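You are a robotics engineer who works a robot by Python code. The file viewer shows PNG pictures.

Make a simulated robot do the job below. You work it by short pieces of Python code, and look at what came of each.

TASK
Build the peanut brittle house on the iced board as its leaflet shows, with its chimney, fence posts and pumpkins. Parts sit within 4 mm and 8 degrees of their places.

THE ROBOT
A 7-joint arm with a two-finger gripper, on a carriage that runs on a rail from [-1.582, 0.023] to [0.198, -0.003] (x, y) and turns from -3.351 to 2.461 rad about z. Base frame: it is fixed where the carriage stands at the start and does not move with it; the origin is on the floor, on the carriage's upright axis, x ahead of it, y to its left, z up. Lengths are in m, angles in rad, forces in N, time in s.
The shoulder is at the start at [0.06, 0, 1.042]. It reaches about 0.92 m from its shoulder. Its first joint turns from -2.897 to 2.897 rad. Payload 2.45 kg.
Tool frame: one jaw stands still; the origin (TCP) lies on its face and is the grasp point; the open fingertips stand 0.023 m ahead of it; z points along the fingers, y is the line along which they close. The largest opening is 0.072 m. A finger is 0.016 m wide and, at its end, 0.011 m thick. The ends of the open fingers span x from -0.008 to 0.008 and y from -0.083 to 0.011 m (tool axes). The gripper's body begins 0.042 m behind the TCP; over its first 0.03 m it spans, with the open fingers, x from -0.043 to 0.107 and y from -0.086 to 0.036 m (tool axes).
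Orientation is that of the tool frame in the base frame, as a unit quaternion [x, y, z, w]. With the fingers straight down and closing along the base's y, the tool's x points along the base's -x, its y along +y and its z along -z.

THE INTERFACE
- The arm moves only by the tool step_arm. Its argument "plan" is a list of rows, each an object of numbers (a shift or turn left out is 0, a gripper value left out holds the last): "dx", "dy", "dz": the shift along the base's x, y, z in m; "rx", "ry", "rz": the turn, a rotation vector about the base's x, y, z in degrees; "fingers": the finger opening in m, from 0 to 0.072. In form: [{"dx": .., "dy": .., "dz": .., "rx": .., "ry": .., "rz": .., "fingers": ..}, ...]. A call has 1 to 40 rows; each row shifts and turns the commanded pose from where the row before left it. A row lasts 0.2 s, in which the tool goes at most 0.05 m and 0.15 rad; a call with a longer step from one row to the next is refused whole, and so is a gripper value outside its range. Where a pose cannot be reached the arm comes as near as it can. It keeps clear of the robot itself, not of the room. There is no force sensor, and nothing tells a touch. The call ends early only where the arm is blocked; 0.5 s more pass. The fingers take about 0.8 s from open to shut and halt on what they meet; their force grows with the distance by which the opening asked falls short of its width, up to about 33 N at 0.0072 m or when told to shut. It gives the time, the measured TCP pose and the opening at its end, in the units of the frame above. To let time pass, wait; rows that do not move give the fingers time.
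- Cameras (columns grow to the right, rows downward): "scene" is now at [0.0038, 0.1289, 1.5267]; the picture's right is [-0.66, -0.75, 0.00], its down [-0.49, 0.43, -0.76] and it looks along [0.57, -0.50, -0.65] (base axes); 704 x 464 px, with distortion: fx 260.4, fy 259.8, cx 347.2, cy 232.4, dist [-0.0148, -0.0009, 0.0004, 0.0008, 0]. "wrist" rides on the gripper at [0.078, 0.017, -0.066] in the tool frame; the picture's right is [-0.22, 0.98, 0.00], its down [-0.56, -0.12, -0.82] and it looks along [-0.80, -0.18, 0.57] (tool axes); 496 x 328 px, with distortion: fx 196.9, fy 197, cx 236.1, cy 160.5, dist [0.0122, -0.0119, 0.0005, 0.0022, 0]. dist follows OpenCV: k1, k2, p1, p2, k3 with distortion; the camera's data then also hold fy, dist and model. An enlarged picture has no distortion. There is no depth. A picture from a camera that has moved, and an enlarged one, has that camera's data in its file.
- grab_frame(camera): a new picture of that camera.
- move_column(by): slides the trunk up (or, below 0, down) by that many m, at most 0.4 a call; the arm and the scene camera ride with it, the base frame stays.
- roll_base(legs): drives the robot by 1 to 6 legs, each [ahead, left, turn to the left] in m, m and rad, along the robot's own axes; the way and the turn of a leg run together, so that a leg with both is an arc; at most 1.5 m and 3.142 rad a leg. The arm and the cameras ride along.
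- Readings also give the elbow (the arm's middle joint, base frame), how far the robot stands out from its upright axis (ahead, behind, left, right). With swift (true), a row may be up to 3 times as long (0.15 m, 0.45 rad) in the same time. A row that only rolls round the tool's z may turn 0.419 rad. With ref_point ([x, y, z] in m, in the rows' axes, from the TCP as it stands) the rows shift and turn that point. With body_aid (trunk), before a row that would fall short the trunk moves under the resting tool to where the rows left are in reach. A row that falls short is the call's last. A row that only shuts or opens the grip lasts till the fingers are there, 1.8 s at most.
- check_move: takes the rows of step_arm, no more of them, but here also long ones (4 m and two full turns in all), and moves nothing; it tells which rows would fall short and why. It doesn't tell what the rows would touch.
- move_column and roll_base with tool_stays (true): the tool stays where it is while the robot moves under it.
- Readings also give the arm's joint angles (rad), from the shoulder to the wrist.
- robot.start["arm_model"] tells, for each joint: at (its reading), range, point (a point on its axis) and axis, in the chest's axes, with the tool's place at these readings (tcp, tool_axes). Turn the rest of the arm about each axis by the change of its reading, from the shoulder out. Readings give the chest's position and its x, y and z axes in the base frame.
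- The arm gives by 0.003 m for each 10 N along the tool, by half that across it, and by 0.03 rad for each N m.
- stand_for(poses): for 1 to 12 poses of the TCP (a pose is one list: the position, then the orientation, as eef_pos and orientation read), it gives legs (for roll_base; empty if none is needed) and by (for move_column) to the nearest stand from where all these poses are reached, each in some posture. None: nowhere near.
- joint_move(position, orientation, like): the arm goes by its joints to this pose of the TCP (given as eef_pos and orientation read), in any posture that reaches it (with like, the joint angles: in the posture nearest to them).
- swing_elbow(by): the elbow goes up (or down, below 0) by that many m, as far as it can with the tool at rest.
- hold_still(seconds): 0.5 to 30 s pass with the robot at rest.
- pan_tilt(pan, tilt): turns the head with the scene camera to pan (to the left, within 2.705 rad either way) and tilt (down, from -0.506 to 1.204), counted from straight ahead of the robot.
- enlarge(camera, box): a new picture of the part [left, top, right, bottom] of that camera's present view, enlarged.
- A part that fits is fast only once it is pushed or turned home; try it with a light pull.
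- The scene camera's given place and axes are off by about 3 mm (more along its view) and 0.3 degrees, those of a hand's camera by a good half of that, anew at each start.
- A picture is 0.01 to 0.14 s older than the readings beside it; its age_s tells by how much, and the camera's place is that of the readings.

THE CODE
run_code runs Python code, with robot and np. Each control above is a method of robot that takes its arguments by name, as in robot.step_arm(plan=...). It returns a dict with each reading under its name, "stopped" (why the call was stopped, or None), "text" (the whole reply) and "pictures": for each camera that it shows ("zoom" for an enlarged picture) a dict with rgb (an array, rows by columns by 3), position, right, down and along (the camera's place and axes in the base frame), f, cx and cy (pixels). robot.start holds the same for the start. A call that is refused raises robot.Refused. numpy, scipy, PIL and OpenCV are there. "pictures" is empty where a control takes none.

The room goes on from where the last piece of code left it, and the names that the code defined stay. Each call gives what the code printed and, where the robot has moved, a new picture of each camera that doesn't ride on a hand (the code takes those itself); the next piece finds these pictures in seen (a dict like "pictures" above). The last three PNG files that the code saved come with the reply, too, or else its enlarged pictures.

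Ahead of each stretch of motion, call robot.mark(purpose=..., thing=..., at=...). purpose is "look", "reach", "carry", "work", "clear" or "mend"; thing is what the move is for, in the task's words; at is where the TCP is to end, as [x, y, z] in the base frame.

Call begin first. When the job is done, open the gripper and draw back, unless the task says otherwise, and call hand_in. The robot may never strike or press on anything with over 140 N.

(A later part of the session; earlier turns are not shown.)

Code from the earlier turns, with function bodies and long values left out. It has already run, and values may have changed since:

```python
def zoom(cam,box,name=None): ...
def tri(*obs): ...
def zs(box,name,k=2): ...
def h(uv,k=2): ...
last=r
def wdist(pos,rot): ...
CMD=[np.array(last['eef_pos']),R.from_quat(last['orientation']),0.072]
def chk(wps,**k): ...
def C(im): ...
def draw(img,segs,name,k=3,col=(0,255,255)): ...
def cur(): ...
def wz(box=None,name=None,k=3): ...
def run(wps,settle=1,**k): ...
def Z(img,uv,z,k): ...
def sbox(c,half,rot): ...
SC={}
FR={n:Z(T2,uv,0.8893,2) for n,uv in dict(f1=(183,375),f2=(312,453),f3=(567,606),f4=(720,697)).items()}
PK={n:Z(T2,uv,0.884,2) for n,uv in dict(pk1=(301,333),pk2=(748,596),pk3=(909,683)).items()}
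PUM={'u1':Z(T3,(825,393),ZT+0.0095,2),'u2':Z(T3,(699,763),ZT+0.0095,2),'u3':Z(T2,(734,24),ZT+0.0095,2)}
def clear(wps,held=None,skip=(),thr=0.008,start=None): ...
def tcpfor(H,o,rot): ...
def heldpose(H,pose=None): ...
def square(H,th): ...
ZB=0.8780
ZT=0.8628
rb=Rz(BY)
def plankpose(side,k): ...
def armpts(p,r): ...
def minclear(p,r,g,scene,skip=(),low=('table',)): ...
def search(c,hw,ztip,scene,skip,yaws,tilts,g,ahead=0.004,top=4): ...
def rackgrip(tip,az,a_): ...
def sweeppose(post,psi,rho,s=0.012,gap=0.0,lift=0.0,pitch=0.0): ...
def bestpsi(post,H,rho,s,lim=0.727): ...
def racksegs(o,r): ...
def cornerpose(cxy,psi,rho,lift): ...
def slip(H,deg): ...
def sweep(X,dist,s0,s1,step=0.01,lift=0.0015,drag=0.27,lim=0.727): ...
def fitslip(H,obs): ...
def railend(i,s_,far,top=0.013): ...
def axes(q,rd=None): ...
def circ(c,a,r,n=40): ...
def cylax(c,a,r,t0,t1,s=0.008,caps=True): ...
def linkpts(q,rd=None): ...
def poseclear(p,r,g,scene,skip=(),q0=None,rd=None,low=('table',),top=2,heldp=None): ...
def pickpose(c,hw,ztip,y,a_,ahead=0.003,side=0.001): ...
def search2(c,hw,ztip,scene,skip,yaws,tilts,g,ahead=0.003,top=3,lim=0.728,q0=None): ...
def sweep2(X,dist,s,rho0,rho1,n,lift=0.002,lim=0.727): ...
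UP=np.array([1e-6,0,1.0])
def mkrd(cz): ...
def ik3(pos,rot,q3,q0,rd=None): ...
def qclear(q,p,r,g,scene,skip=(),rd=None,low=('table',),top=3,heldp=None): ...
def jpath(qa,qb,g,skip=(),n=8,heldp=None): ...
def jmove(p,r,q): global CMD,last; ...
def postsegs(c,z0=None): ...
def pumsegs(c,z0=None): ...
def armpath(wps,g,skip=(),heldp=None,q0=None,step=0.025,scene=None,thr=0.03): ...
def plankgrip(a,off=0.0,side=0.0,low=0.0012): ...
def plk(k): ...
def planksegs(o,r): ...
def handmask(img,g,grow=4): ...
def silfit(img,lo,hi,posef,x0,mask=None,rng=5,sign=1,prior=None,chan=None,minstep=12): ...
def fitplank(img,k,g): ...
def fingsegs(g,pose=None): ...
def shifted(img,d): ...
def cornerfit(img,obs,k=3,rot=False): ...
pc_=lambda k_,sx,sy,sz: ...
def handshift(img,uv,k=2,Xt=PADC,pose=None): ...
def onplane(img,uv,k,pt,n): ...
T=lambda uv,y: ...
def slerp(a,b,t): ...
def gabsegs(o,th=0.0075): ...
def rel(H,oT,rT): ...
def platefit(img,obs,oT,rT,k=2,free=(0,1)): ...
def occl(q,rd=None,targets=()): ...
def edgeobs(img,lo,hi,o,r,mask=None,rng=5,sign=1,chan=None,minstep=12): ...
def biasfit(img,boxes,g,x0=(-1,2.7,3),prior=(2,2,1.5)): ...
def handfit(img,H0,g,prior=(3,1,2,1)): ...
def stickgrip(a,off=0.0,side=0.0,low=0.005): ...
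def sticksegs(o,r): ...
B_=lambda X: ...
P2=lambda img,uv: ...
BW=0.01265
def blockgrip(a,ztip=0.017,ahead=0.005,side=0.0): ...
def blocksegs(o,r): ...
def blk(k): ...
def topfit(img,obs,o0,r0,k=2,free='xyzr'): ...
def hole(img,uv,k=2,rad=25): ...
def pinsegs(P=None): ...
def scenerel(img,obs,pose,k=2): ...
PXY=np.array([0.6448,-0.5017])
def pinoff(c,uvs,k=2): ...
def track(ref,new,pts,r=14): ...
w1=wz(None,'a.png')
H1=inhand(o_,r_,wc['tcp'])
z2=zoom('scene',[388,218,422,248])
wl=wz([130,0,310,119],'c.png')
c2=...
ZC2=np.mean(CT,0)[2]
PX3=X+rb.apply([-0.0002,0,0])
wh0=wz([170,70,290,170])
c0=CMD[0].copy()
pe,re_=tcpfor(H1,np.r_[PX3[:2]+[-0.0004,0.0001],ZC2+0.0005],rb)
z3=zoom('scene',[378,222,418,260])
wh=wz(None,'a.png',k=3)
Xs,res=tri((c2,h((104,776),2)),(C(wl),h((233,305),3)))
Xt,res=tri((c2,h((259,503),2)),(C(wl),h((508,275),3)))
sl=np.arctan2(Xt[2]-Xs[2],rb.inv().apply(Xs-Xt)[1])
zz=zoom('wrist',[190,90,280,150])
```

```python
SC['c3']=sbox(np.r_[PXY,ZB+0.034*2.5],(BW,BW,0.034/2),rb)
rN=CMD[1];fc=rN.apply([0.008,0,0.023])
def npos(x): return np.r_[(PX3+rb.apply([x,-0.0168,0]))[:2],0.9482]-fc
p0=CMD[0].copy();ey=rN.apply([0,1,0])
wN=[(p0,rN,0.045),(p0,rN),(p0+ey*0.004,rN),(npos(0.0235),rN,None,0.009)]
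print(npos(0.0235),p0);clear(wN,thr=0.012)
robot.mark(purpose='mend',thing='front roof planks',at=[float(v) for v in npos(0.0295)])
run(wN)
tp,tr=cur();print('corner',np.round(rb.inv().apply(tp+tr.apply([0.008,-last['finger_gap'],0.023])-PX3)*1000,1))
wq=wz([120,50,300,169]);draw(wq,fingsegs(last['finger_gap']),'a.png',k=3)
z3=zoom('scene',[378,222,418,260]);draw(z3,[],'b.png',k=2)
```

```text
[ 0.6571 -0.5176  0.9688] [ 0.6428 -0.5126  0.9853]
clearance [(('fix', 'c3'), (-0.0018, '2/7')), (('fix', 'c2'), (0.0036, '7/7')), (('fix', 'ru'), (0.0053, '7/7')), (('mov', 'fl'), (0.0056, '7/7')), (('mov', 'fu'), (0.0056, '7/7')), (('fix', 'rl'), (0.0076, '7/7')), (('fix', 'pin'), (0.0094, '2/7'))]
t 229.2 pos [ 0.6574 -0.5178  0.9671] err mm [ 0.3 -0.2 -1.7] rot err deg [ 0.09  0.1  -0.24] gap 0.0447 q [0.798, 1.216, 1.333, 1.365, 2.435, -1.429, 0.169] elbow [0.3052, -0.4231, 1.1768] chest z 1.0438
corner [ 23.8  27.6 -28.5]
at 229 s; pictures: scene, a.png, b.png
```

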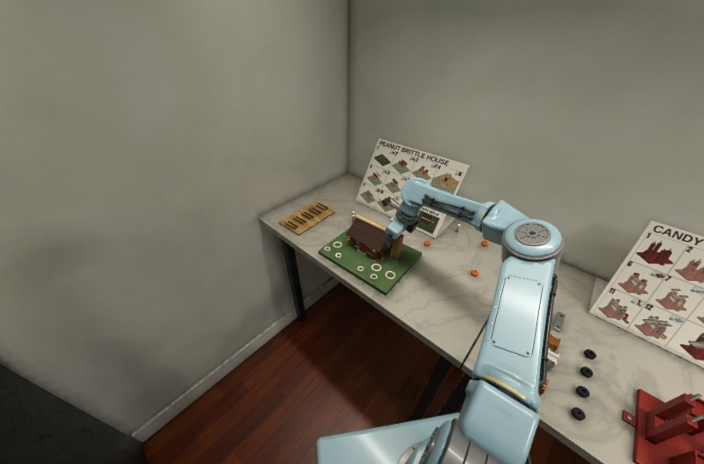

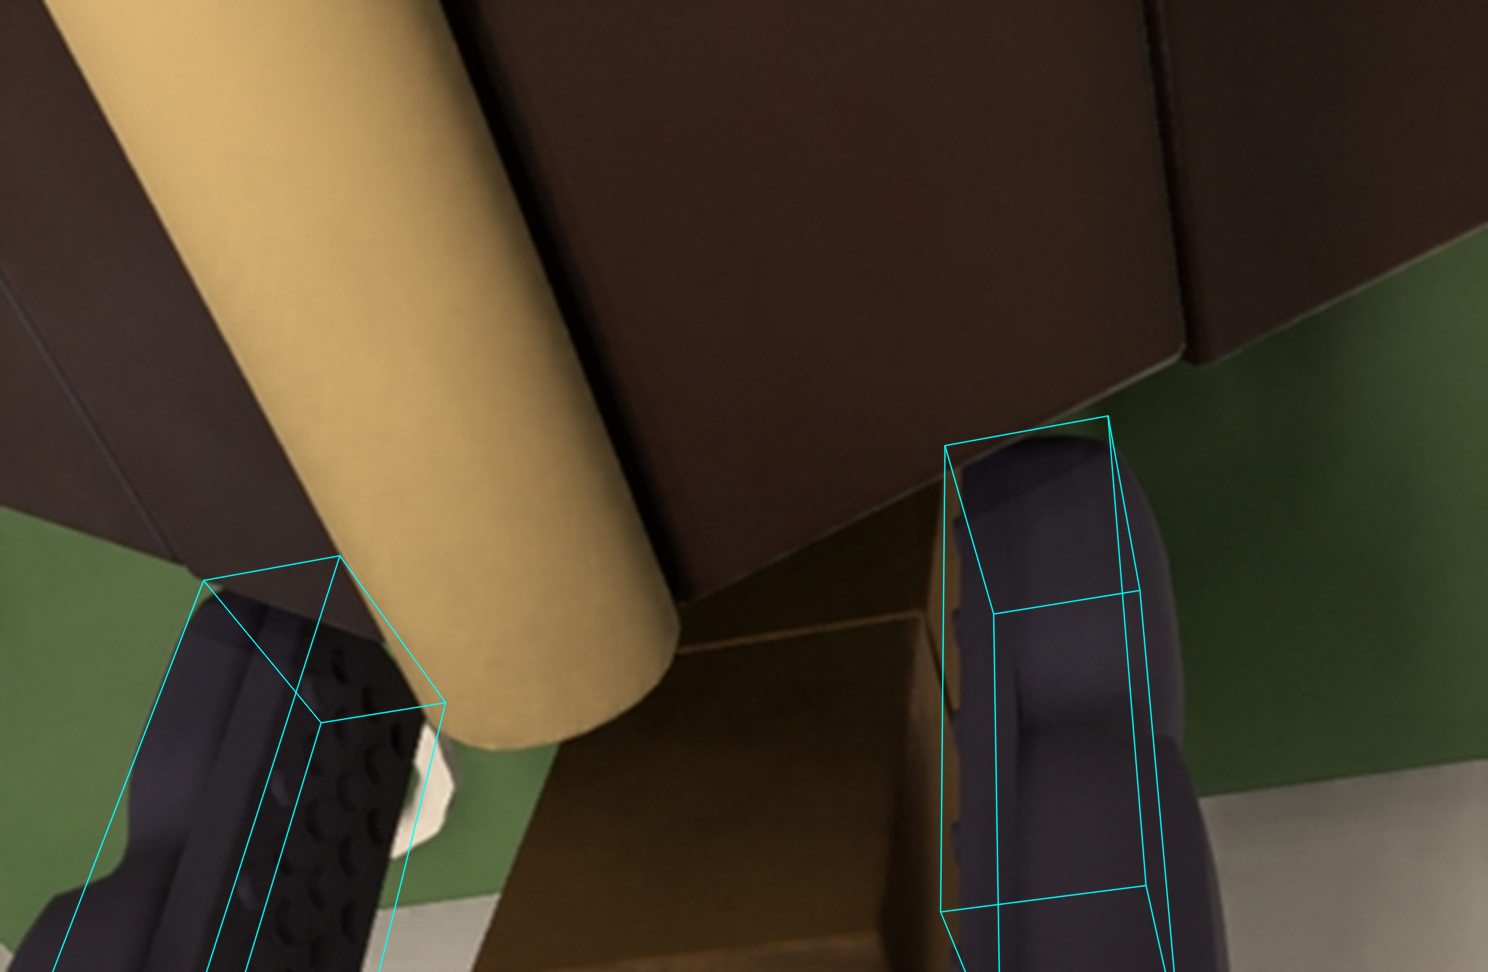

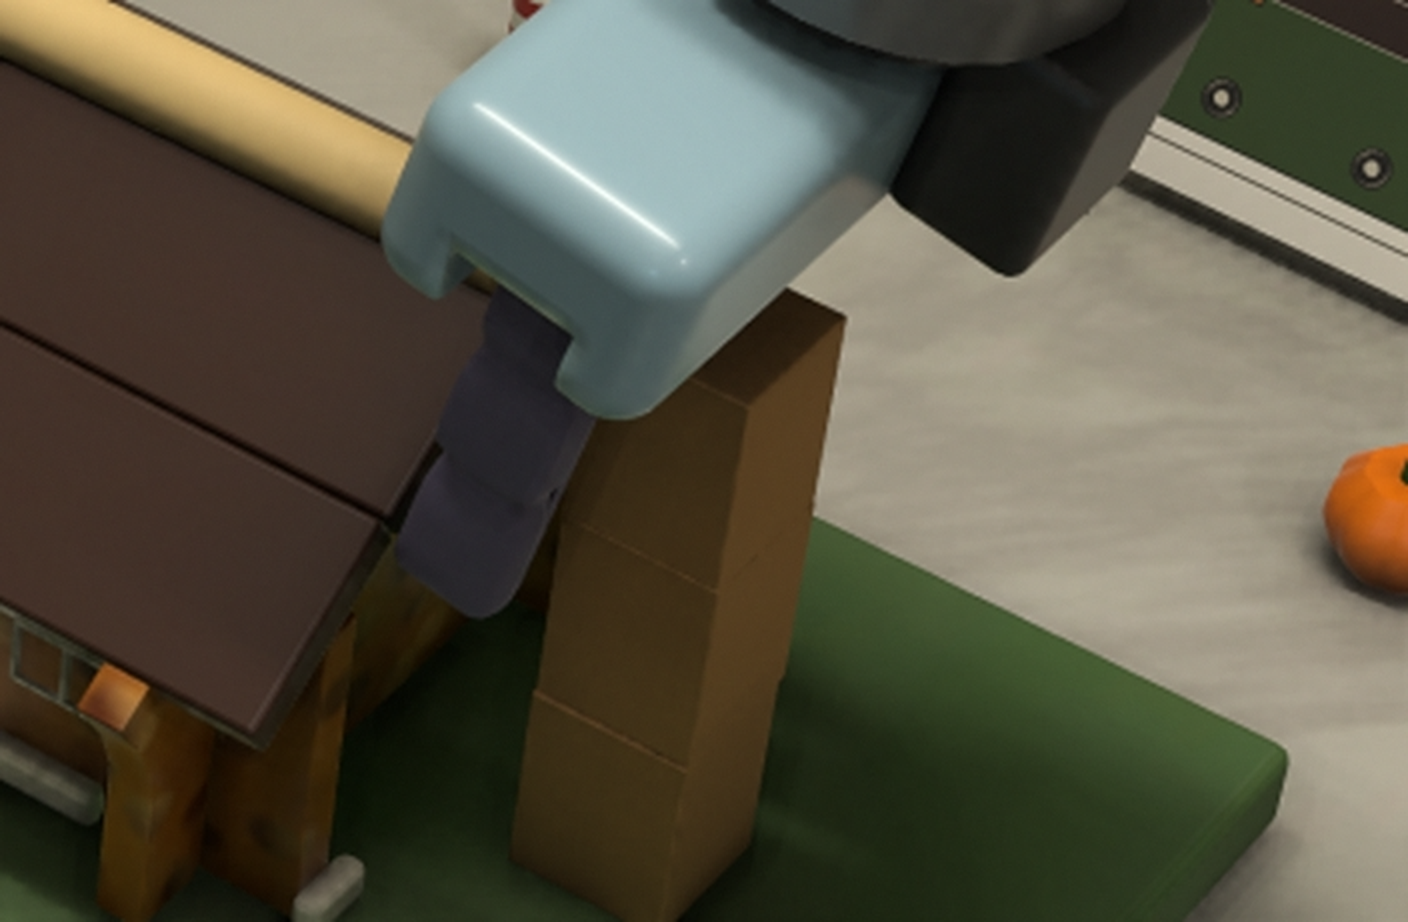

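```python
run([(CMD[0]+rb.apply([0.0062,0.0006,0.001]),rN,None,0.0022)])
tp,tr=cur();print('corner',np.round(rb.inv().apply(tp+tr.apply([0.008,-last['finger_gap'],0.023])-PX3)*1000,1))
wq=wz([100,70,320,215]);draw(wq,[],'a.png',k=3)
z4=zoom('scene',[378,222,418,260]);draw(z4,[],'b.png',k=2)
```

```text
t 230.2 pos [ 0.6637 -0.5164  0.9698] err mm [0.4 0.3 0. ] rot err deg [-0.    0.06 -0.27] gap 0.0447 q [0.782, 1.213, 1.33, 1.349, 2.44, -1.433, 0.171] elbow [0.309, -0.4179, 1.1774] chest z 1.0438
corner [ 30.2  28.8 -25.9]
at 230 s; pictures: scene, a.png, b.png
```

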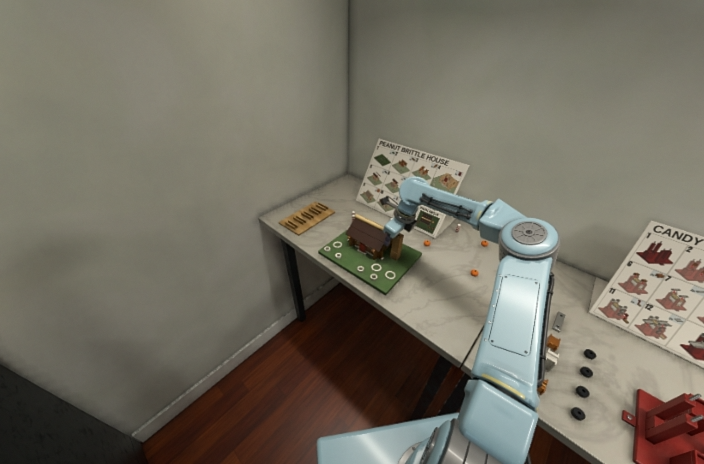

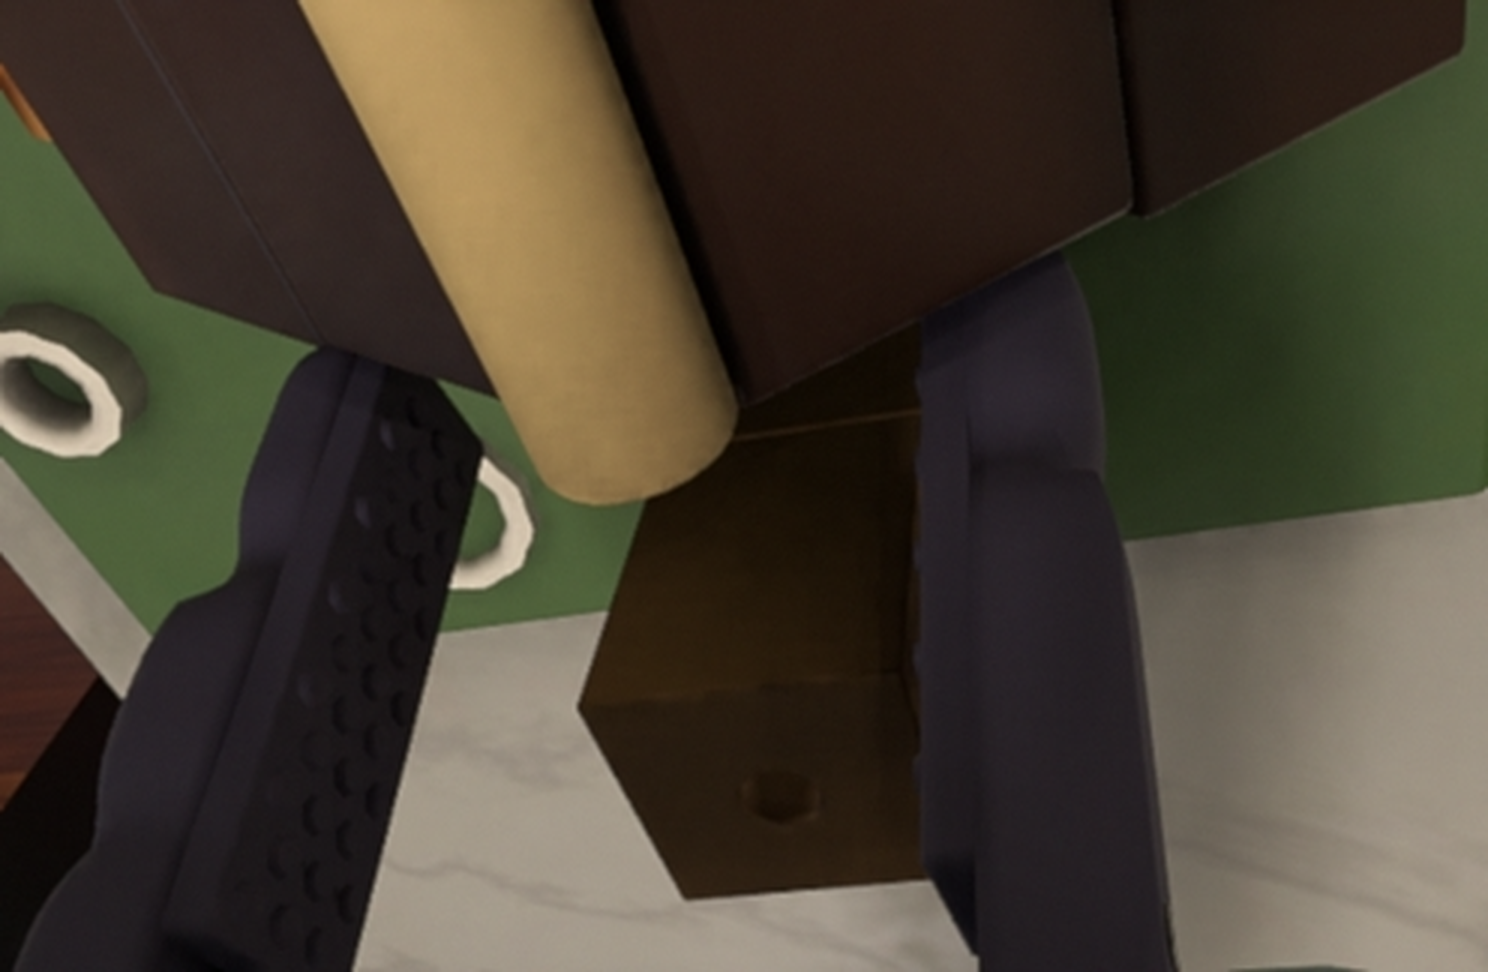

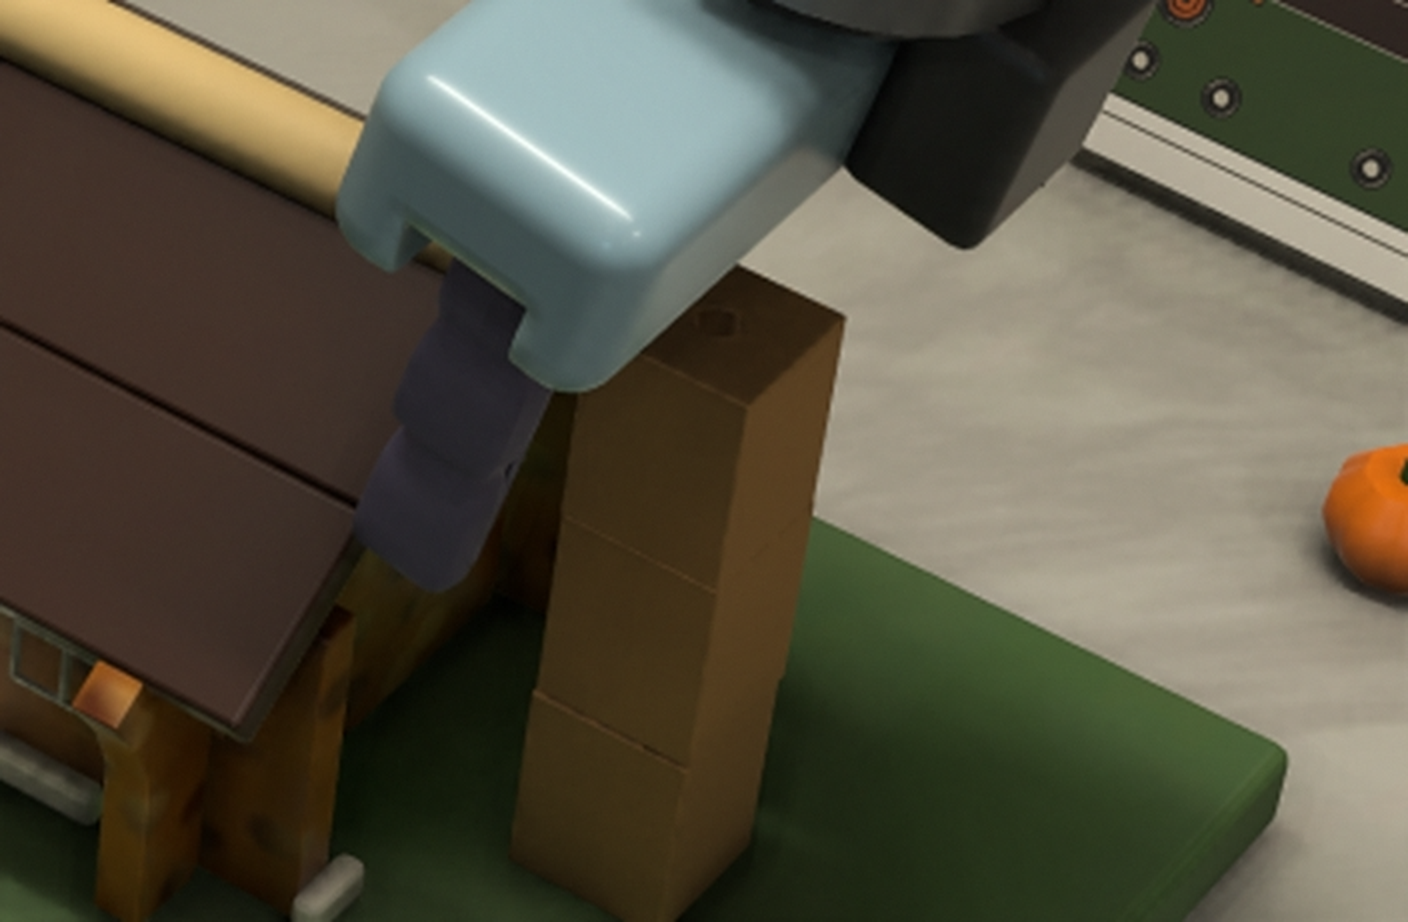

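```python
zr=zs([362,255,402,285],'a.png',k=2)
im=w1
draw(w1,[circ(np.r_[v[:2]+[0.0007,-0.0011],ZB+0.0025+0.004],UP,r_) for v in PK.values() for r_ in (0.0115,0.016)]+[circ(np.r_[v[:2]+[0.0007,-0.0011],0.889+0.0025],UP,r_) for v in FR.values() for r_ in (0.007,0.0115)],'b.png',k=3)
print(PK,FR)
import inspect
qn=np.array(last['joint angles'])
for k in ('pk1','pk2','pk3'):
    print(k)
    for a in (50,60,70,80):
        row=[]
        for y in (-90,-70,-50,-30,-10,10,30,50,70):
            p,r=pickpose(PK[k],0.0127,ZB+0.005,y,a,0.002,0.0);cl,q,e=poseclear(p,r,0.036,SC,skip=('board',k),q0=qn)
            row.append('%d:%.0f%s%s'%(y,cl[0][0]*1000,cl[0][2],'!' if wdist(p,r)>0.728 else ''))
        print('  ',a,row)
```

```text
{'pk1': array([ 0.84  , -0.4093,  0.884 ]), 'pk2': array([ 0.6611, -0.4123,  0.884 ]), 'pk3': array([ 0.6063, -0.4156,  0.884 ])} {'f1': array([ 0.8497, -0.3653,  0.8893]), 'f2': array([ 0.7947, -0.3667,  0.8893]), 'f3': array([ 0.6952, -0.3694,  0.8893]), 'f4': array([ 0.6407, -0.3712,  0.8893])}
pk1
   50 ['-90:20f1', '-70:12f1', '-50:4f1', '-30:-2f1', '-10:-3fl', '10:-4fl', '30:-5ridge', '50:-5ridge', '70:-4ridge!']
   60 ['-90:22gf', '-70:15f1', '-50:6f1', '-30:-1f1', '-10:-2f1', '10:-4fl', '30:-4fl', '50:-6ridge', '70:-5ridge!']
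   70 ['-90:9ridge', '-70:6ridge', '-50:7f1', '-30:-2f1', '-10:-2f1', '10:-4fl', '30:-4fl', '50:-4fl', '70:-3fu!']
   80 ['-90:-4ridge', '-70:-4ridge', '-50:2fl', '-30:-2f1', '-10:-2f1', '10:-2f1', '30:-3fl', '50:-2fl', '70:-2fl']
pk2
   50 ['-90:14pk3', '-70:8f3', '-50:6f3', '-30:8f3', '-10:4f4', '10:-2f4', '30:-1f4', '50:-11c3', '70:-12c2']
   60 ['-90:13pk3', '-70:10f3', '-50:7f3', '-30:7f3', '-10:6f4', '10:-1f4', '30:-1f4', '50:-6c3', '70:-11c3']
   70 ['-90:10c3', '-70:6c3', '-50:6ridge', '-30:7f3', '-10:7f4', '10:-1f4', '30:-1f4', '50:-0fl', '70:-3fl']
   80 ['-90:-7c3', '-70:-8c3', '-50:-6ridge', '-30:-5ridge', '-10:8f4', '10:-1f4', '30:-2f4', '50:-1f4', '70:1fl']
pk3
   50 ['-90:2pk2', '-70:8pk2', '-50:8f4', '-30:9f4', '-10:13f4', '10:22f4', '30:25pk2', '50:19pk2', '70:1c3']
   60 ['-90:2pk2', '-70:7pk2', '-50:8f4', '-30:9f4', '-10:12f4', '10:21f4', '30:23pk2', '50:18pk2', '70:2c3']
   70 ['-90:2pk2', '-70:5pk2', '-50:8f4', '-30:7c3', '-10:10f4', '10:20f4', '30:22pk2', '50:16pk2', '70:8c3']
   80 ['-90:2pk2', '-70:4pk2', '-50:-7c3', '-30:-4c3', '-10:10f4', '10:20f4', '30:21pk2', '50:15pk2', '70:12pk2']
at 230 s; pictures: a.png, b.png
```

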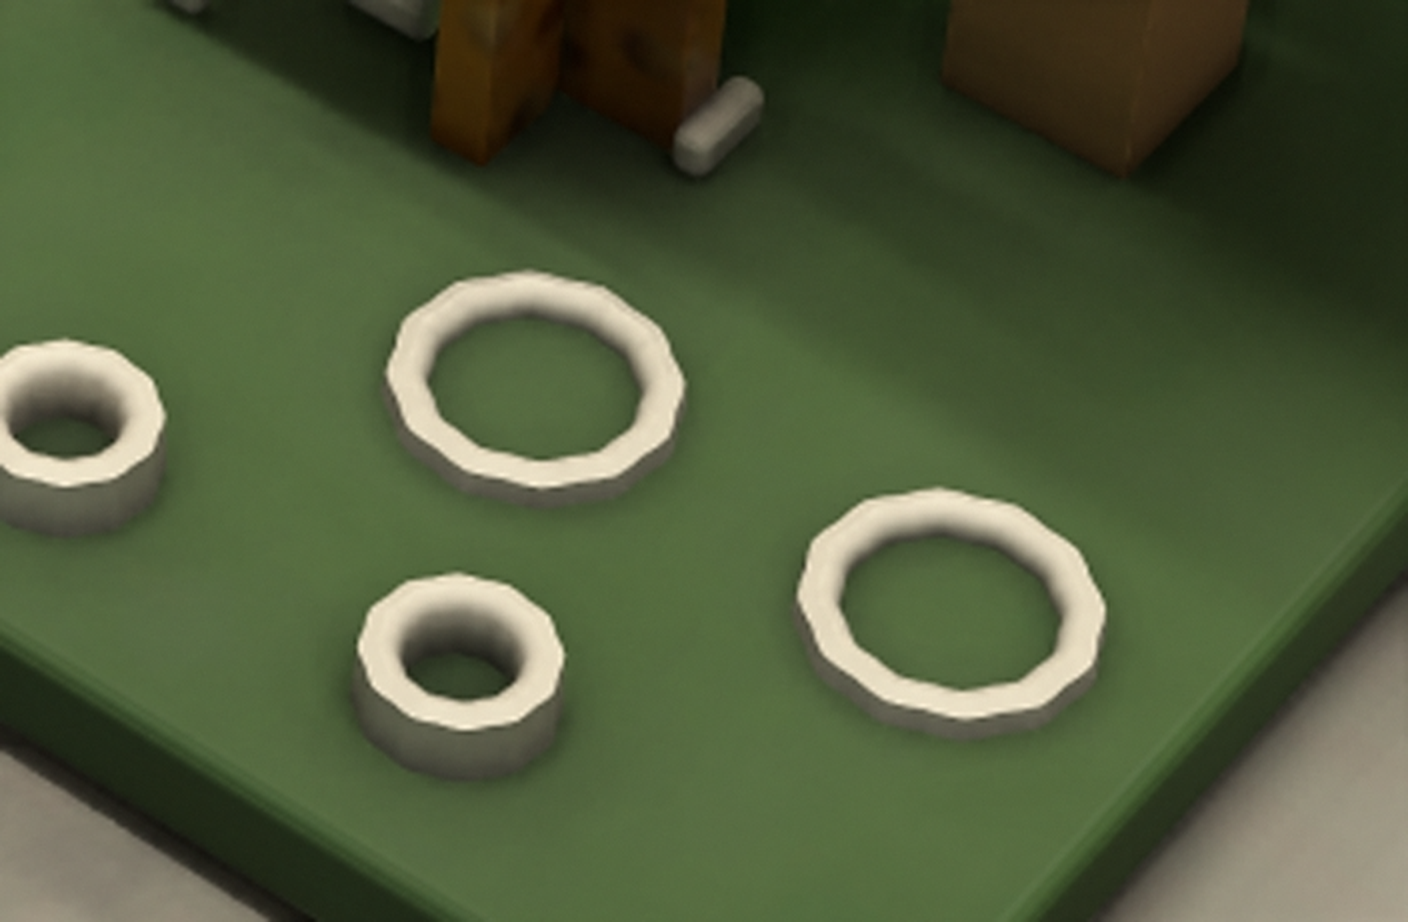

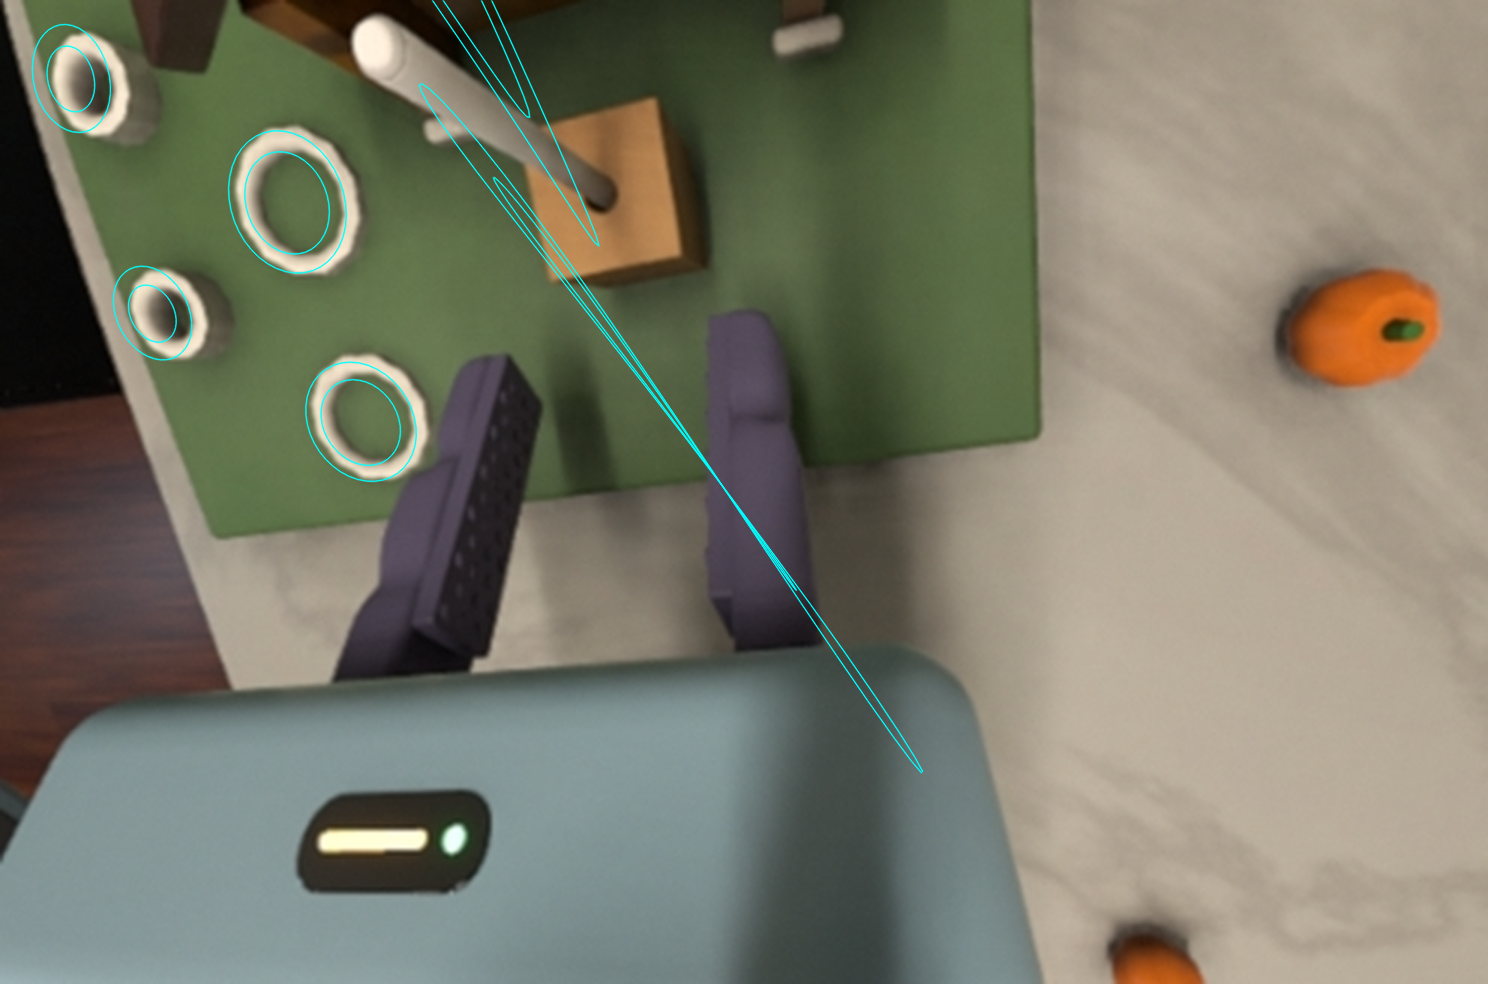

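```python
p0,r0=CMD[0].copy(),CMD[1]
TP=55;YP=-60
def pumpose(c,z,y,a=TP,side=0.0): return pickpose(c,0.0125,z,y,a,0.0058,side)
pP,rP=pumpose(PUM['u3'],ZT+0.003,YP);eP=rP.apply([0,1,0])
wA=[(p0+rb.apply([-0.009,0,0.004]),r0,None,0.01),(p0+rb.apply([-0.016,0,0.055]),r0)]
wB=[(np.array([0.615,-0.57,1.02]),slerp(r0,rP,0.3),0.038),(np.array([0.585,-0.63,0.965]),slerp(r0,rP,0.8)),(pP+[0,0,0.03]+eP*0.005,rP)]
clear(wA+wB+[(pP,rP)],thr=0.02,skip=('table',));q=armpath(wA+wB+[(pP,rP)],0.038);print(axes(q)[0][3]);chk(wA+wB)
pQ,rQ=pumpose(PK['pk1'],ZB+0.005,-85)
wC=[(pP,rP),(pP+[0,0,0.04],rP),(np.array([0.64,-0.6,1.03]),slerp(rP,rQ,0.3)),(np.array([0.76,-0.47,1.045]),slerp(rP,rQ,0.7)),(pQ+[-0.005,0,0.1],rQ),(pQ,rQ)]
q=armpath(wA+wB+wC,0.038);print(axes(q)[0][3]);chk(wA+wB+wC)
```

```text
clearance [(('fix', 'u3'), (-0.0005, '53/53')), (('fix', 'c3'), (0.0029, '2/53')), (('fix', 'ru'), (0.0036, '1/53')), (('mov', 'fu'), (0.0039, '1/53')), (('fix', 'c2'), (0.004, '1/53')), (('mov', 'fl'), (0.0042, '1/53')), (('fix', 'rl'), (0.0085, '1/53')), (('mov', 'u3'), (0.0097, '49/53')), (('fix', 'ridge'), (0.0123, '1/53')), (('fix', 'pin'), (0.0142, '2/53')), (('mov', 'c3'), (0.0146, '20/53')), (('mov', 'c2'), (0.0169, '1/53')), (('mov', 'wf'), (0.0186, '1/53'))]
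arm [] end q [ 0.87  1.18  0.96  1.44  1.69 -0.77  1.27] ik err 0.0
[ 0.273  -0.4248  1.1764]
13 rows; max wrist dist 0.6230 every row is in reach
arm [] end q [ 0.08  1.11  0.71  1.28  2.06 -1.31  2.24] ik err 0.0
[ 0.5255 -0.2859  1.1996]
30 rows; max wrist dist 0.6388 every row is in reach
at 230 s; pictures: scene
```

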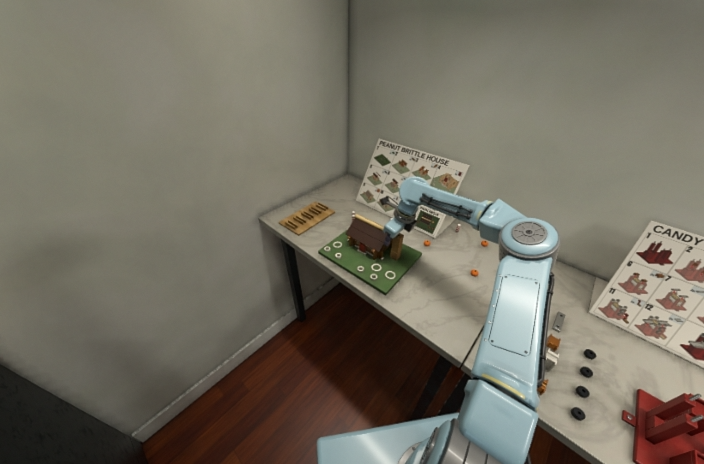

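```python
wA=[(p0+rb.apply([-0.008,-0.002,0.004]),r0,None,0.01),(p0+rb.apply([-0.016,-0.003,0.057]),r0)]
robot.mark(purpose='clear',thing='front roof planks',at=[float(v) for v in wA[-1][0]])
run(wA,settle=0)
wr1=wz([100,0,330,152],'c.png')
robot.mark(purpose='reach',thing='pumpkin',at=[float(v) for v in pP])
run(wB)
wp=wz([170,70,290,170]);draw(wp,pumsegs(PUM['u3']),'a.png',k=2)
z3=zs([338,205,440,275],'b.png')
```

```text
t 231.3 pos [ 0.648  -0.5197  1.0249] err mm [ 0.7  0.6 -1.9] rot err deg [-0.05  0.07 -0.28] gap 0.0447 q [0.813, 1.145, 1.382, 1.323, 2.539, -1.534, 0.173] elbow [0.3016, -0.4103, 1.2083] chest z 1.0452
t 233.7 pos [ 0.5789 -0.6578  0.9201] err mm [-1.5  0.8  0.9] rot err deg [ 0.21 -0.11 -0.16] gap 0.038 q [0.894, 1.134, 0.983, 1.445, 1.778, -0.789, 1.213] elbow [0.2639, -0.4175, 1.1941] chest z 1.0431
at 234 s; pictures: scene, c.png, a.png, b.png
```

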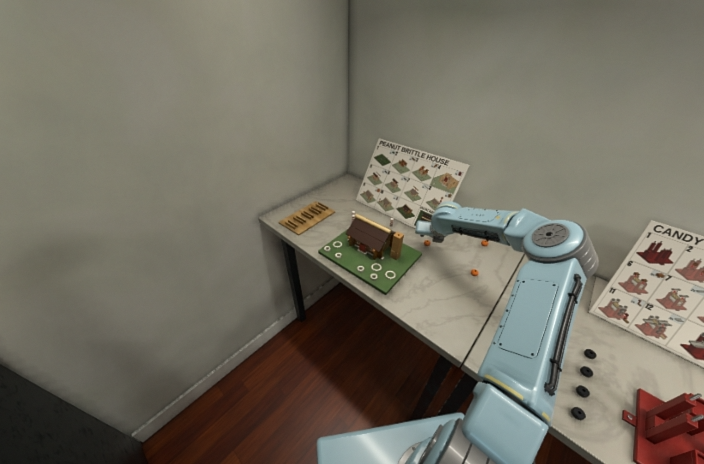

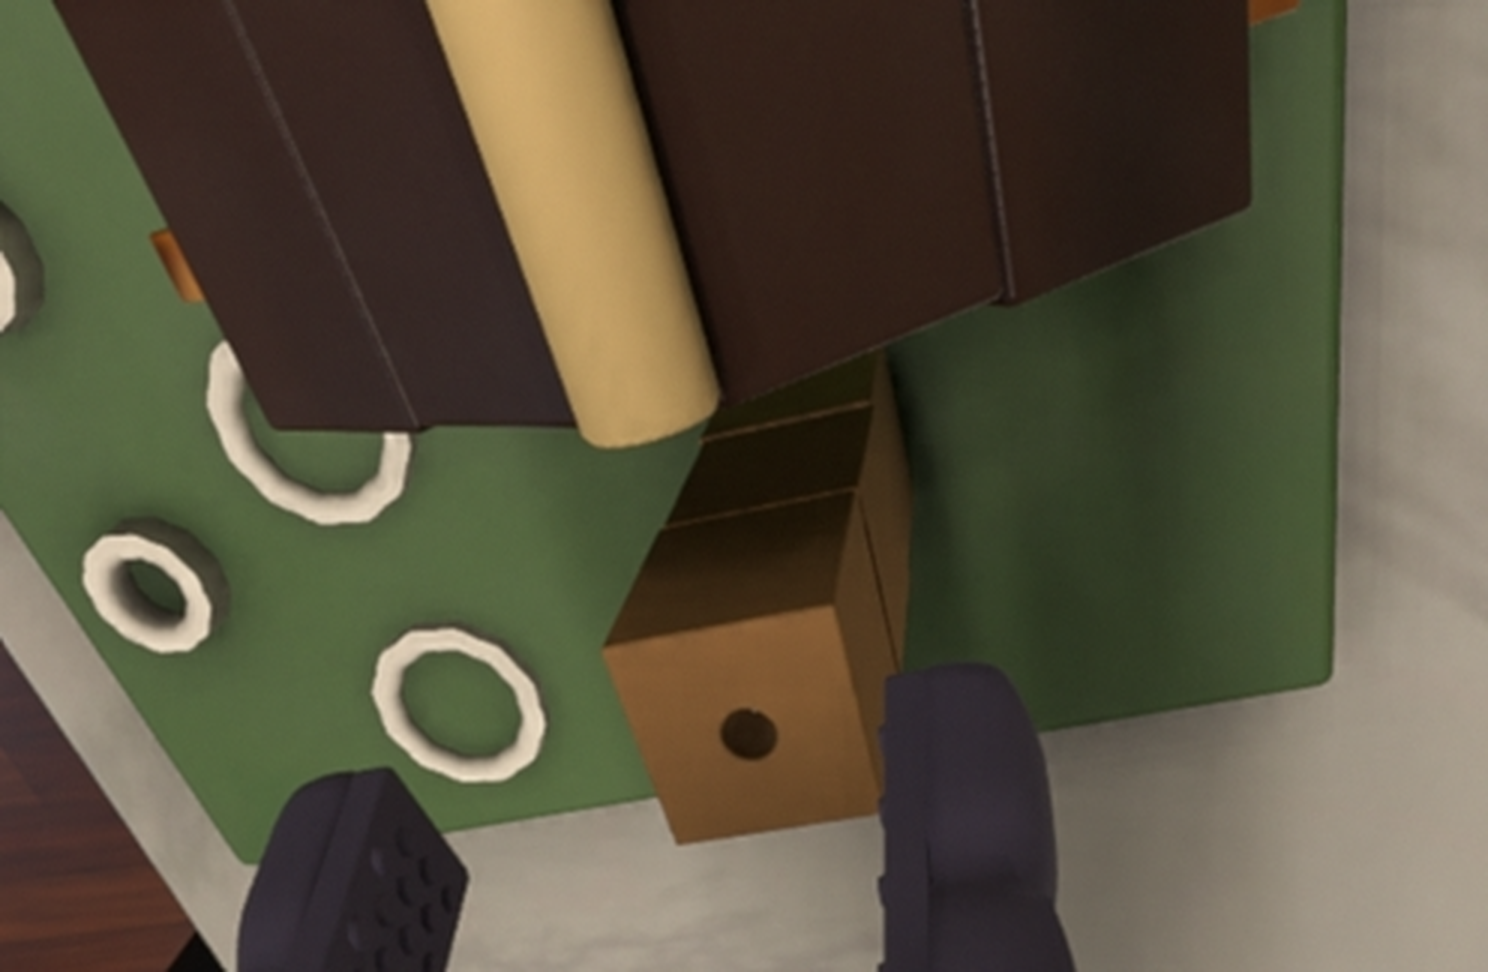

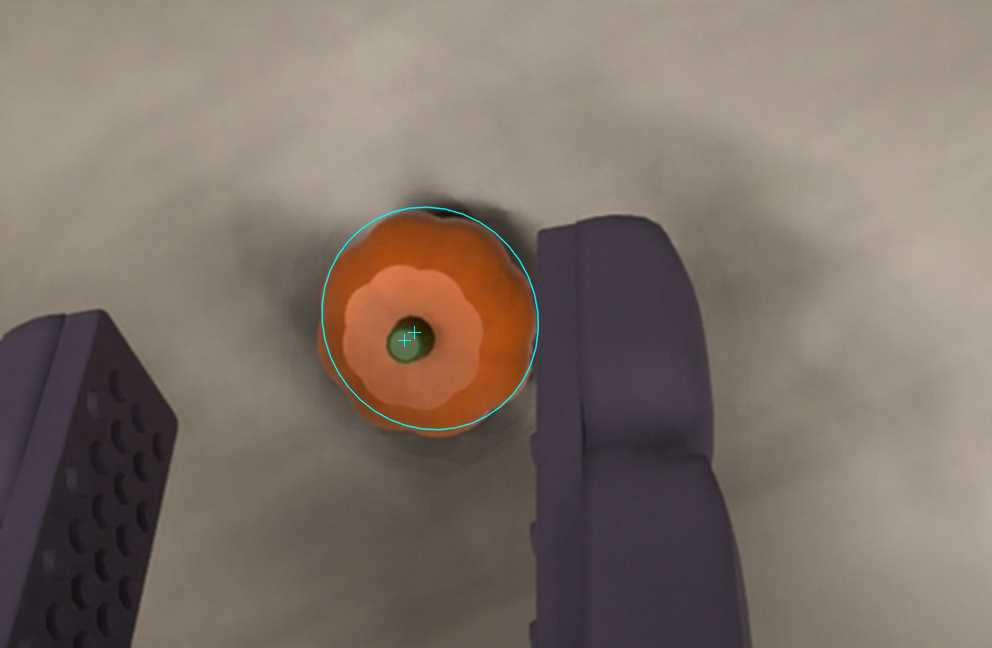

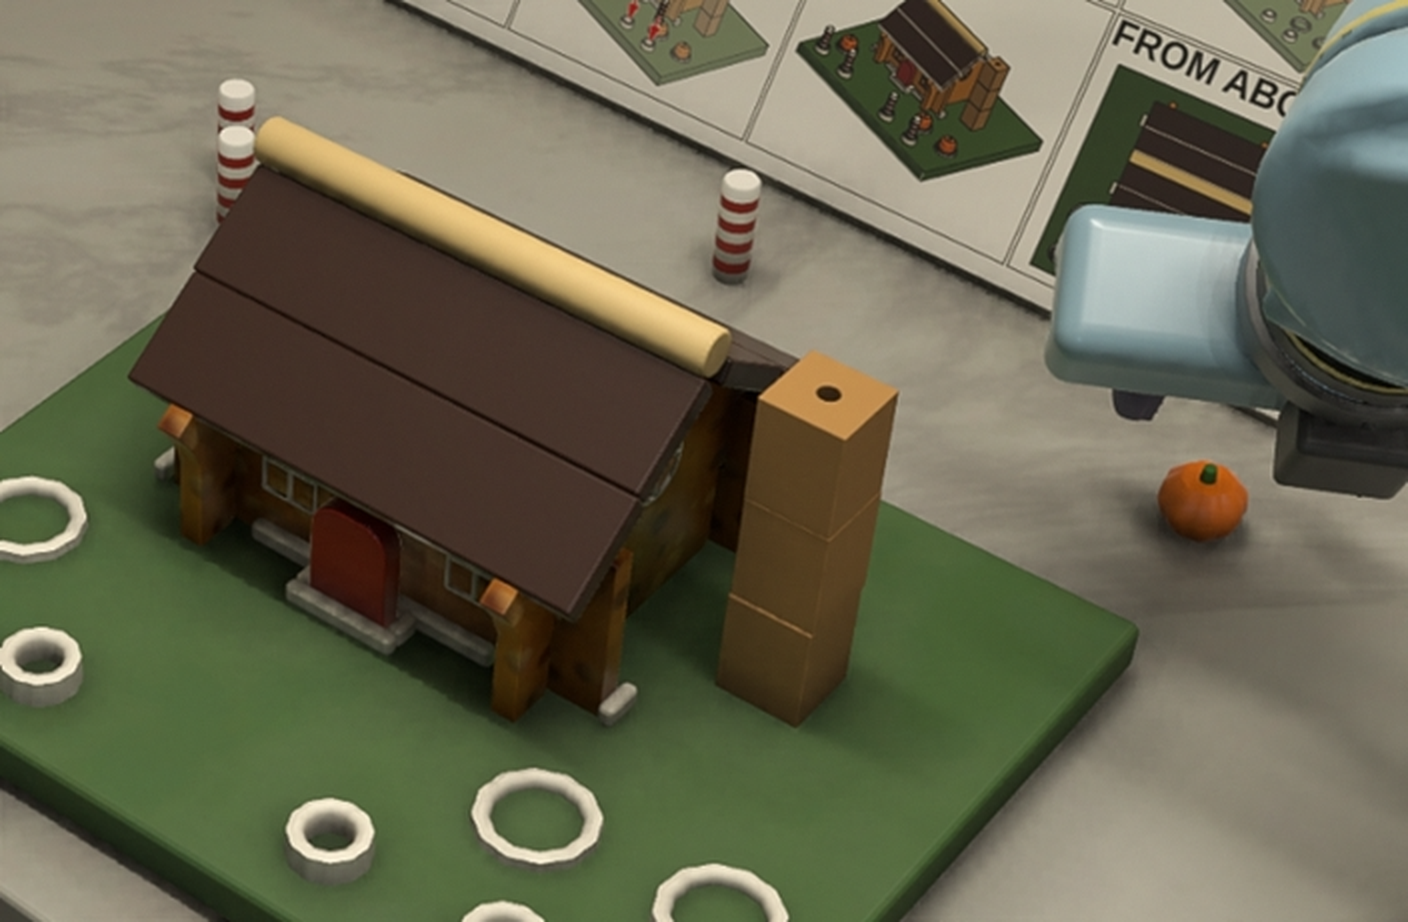

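```python
c1=Z(wp,(405,345),ZT+0.0202,2);c2_=Z(wp,(427,324),ZT+0.0078,2);c3_=Z(wp,(413,337),ZT+0.0154,2);print(c1,c2_,c3_)
cu=(c1+c2_+c3_)/3
pP,rP=pumpose(cu,ZT+0.003,YP);eP=rP.apply([0,1,0]);off=np.array([0.0007,-0.0004,-0.0003])
run([(pP+off+[0,0,0.01]+eP*0.003,rP),(pP+off+eP*0.0005,rP)])
tp,tr=cur();print('lowest corner above table',(tp+tr.apply([-0.008,0,0.023]))[2]-ZT,'centre in hand',np.round(tr.inv().apply(np.r_[cu[:2],ZT+0.0078]-tp)*1000,1))
wp2=wz([170,70,290,170]);draw(wp2,pumsegs(cu),'a.png',k=2)
z3=zs([412,228,442,254],'b.png')
```

```text
[ 0.5991 -0.6557  0.883 ] [ 0.5994 -0.6558  0.8706] [ 0.5993 -0.6557  0.8782]
t 234.6 pos [ 0.5838 -0.6574  0.8888] err mm [-1.2 -1.2 -0.2] rot err deg [ 0.22 -0.16 -0.09] gap 0.038 q [0.867, 1.175, 0.941, 1.438, 1.705, -0.749, 1.26] elbow [0.2742, -0.4226, 1.1784] chest z 1.0431
lowest corner above table 0.0025287536334128724 centre in hand [ -5.3 -14.2  18.5]
at 235 s; pictures: scene, a.png, b.png
```

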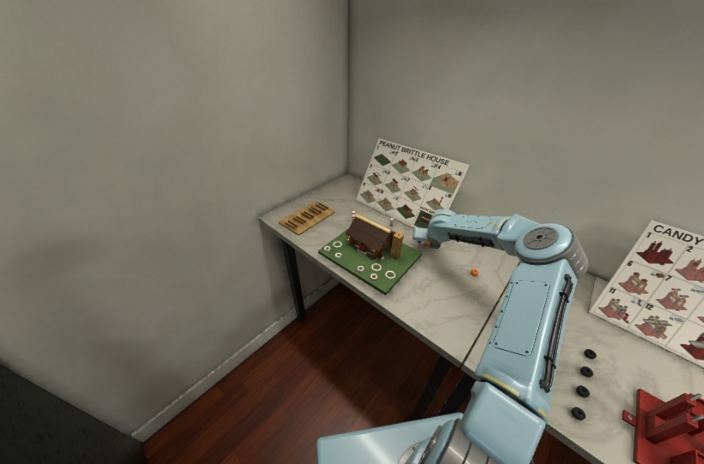

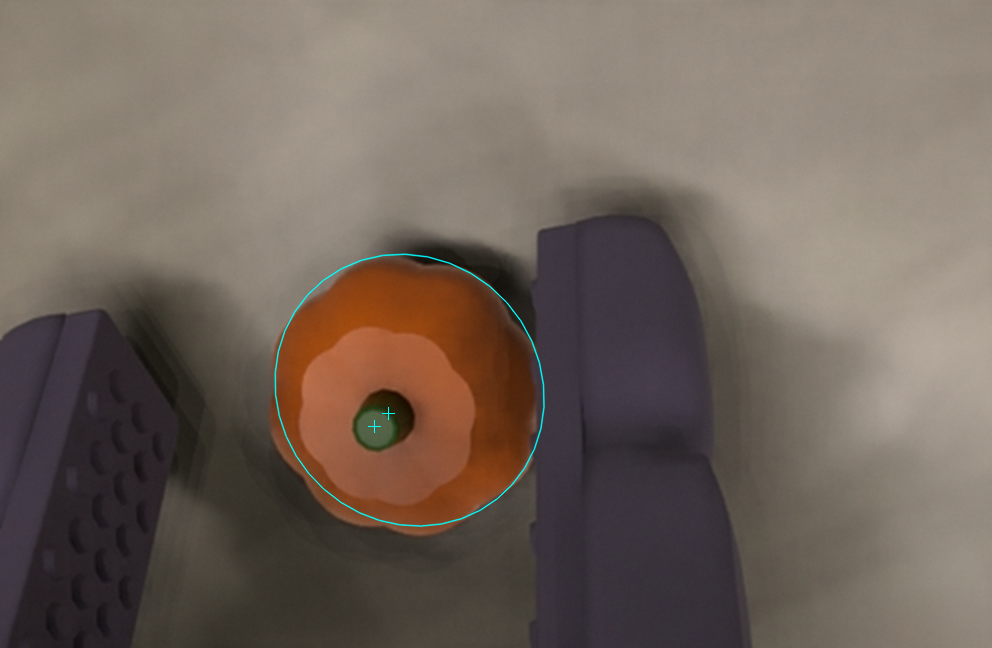

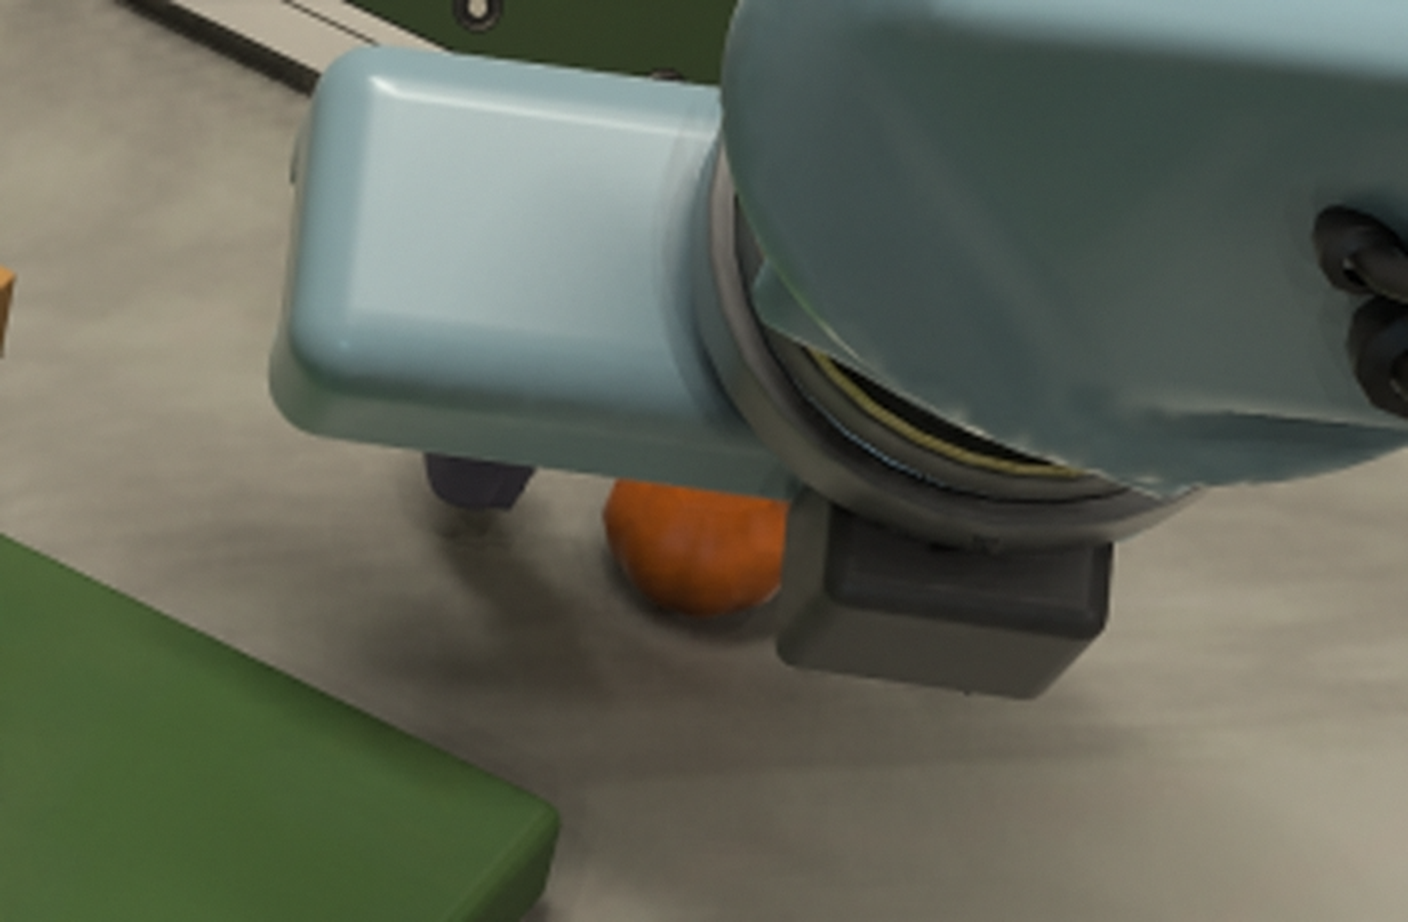

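```python
run([(CMD[0]-eP*0.0012,CMD[1],0.021)],settle=4)
wp3=wz([170,70,290,170]);tp,tr=cur()
o_=np.r_[cu[:2],ZT];d=tr.inv().apply(o_-tp);d[1]=-0.0115;HP=[d,tr.inv()]
def pumsegs2(o,r): return [circ(o+r.apply([0,0,0.0078]),r.apply(UP)+[1e-6,0,0],0.0127),[o+r.apply([0,0,0.0154])],[o+r.apply([0,0,0.0202])]]
draw(wp3,pumsegs2(*heldpose(HP)),'a.png',k=2)
```

```text
t 235.6 pos [ 0.5855 -0.656   0.889 ] err mm [-0.5 -0.4  0.1] rot err deg [ 0.19 -0.14 -0.03] gap 0.0244 q [0.864, 1.173, 0.939, 1.44, 1.703, -0.749, 1.265] elbow [0.2746, -0.425, 1.1805] chest z 1.043
at 236 s; pictures: scene, a.png
```

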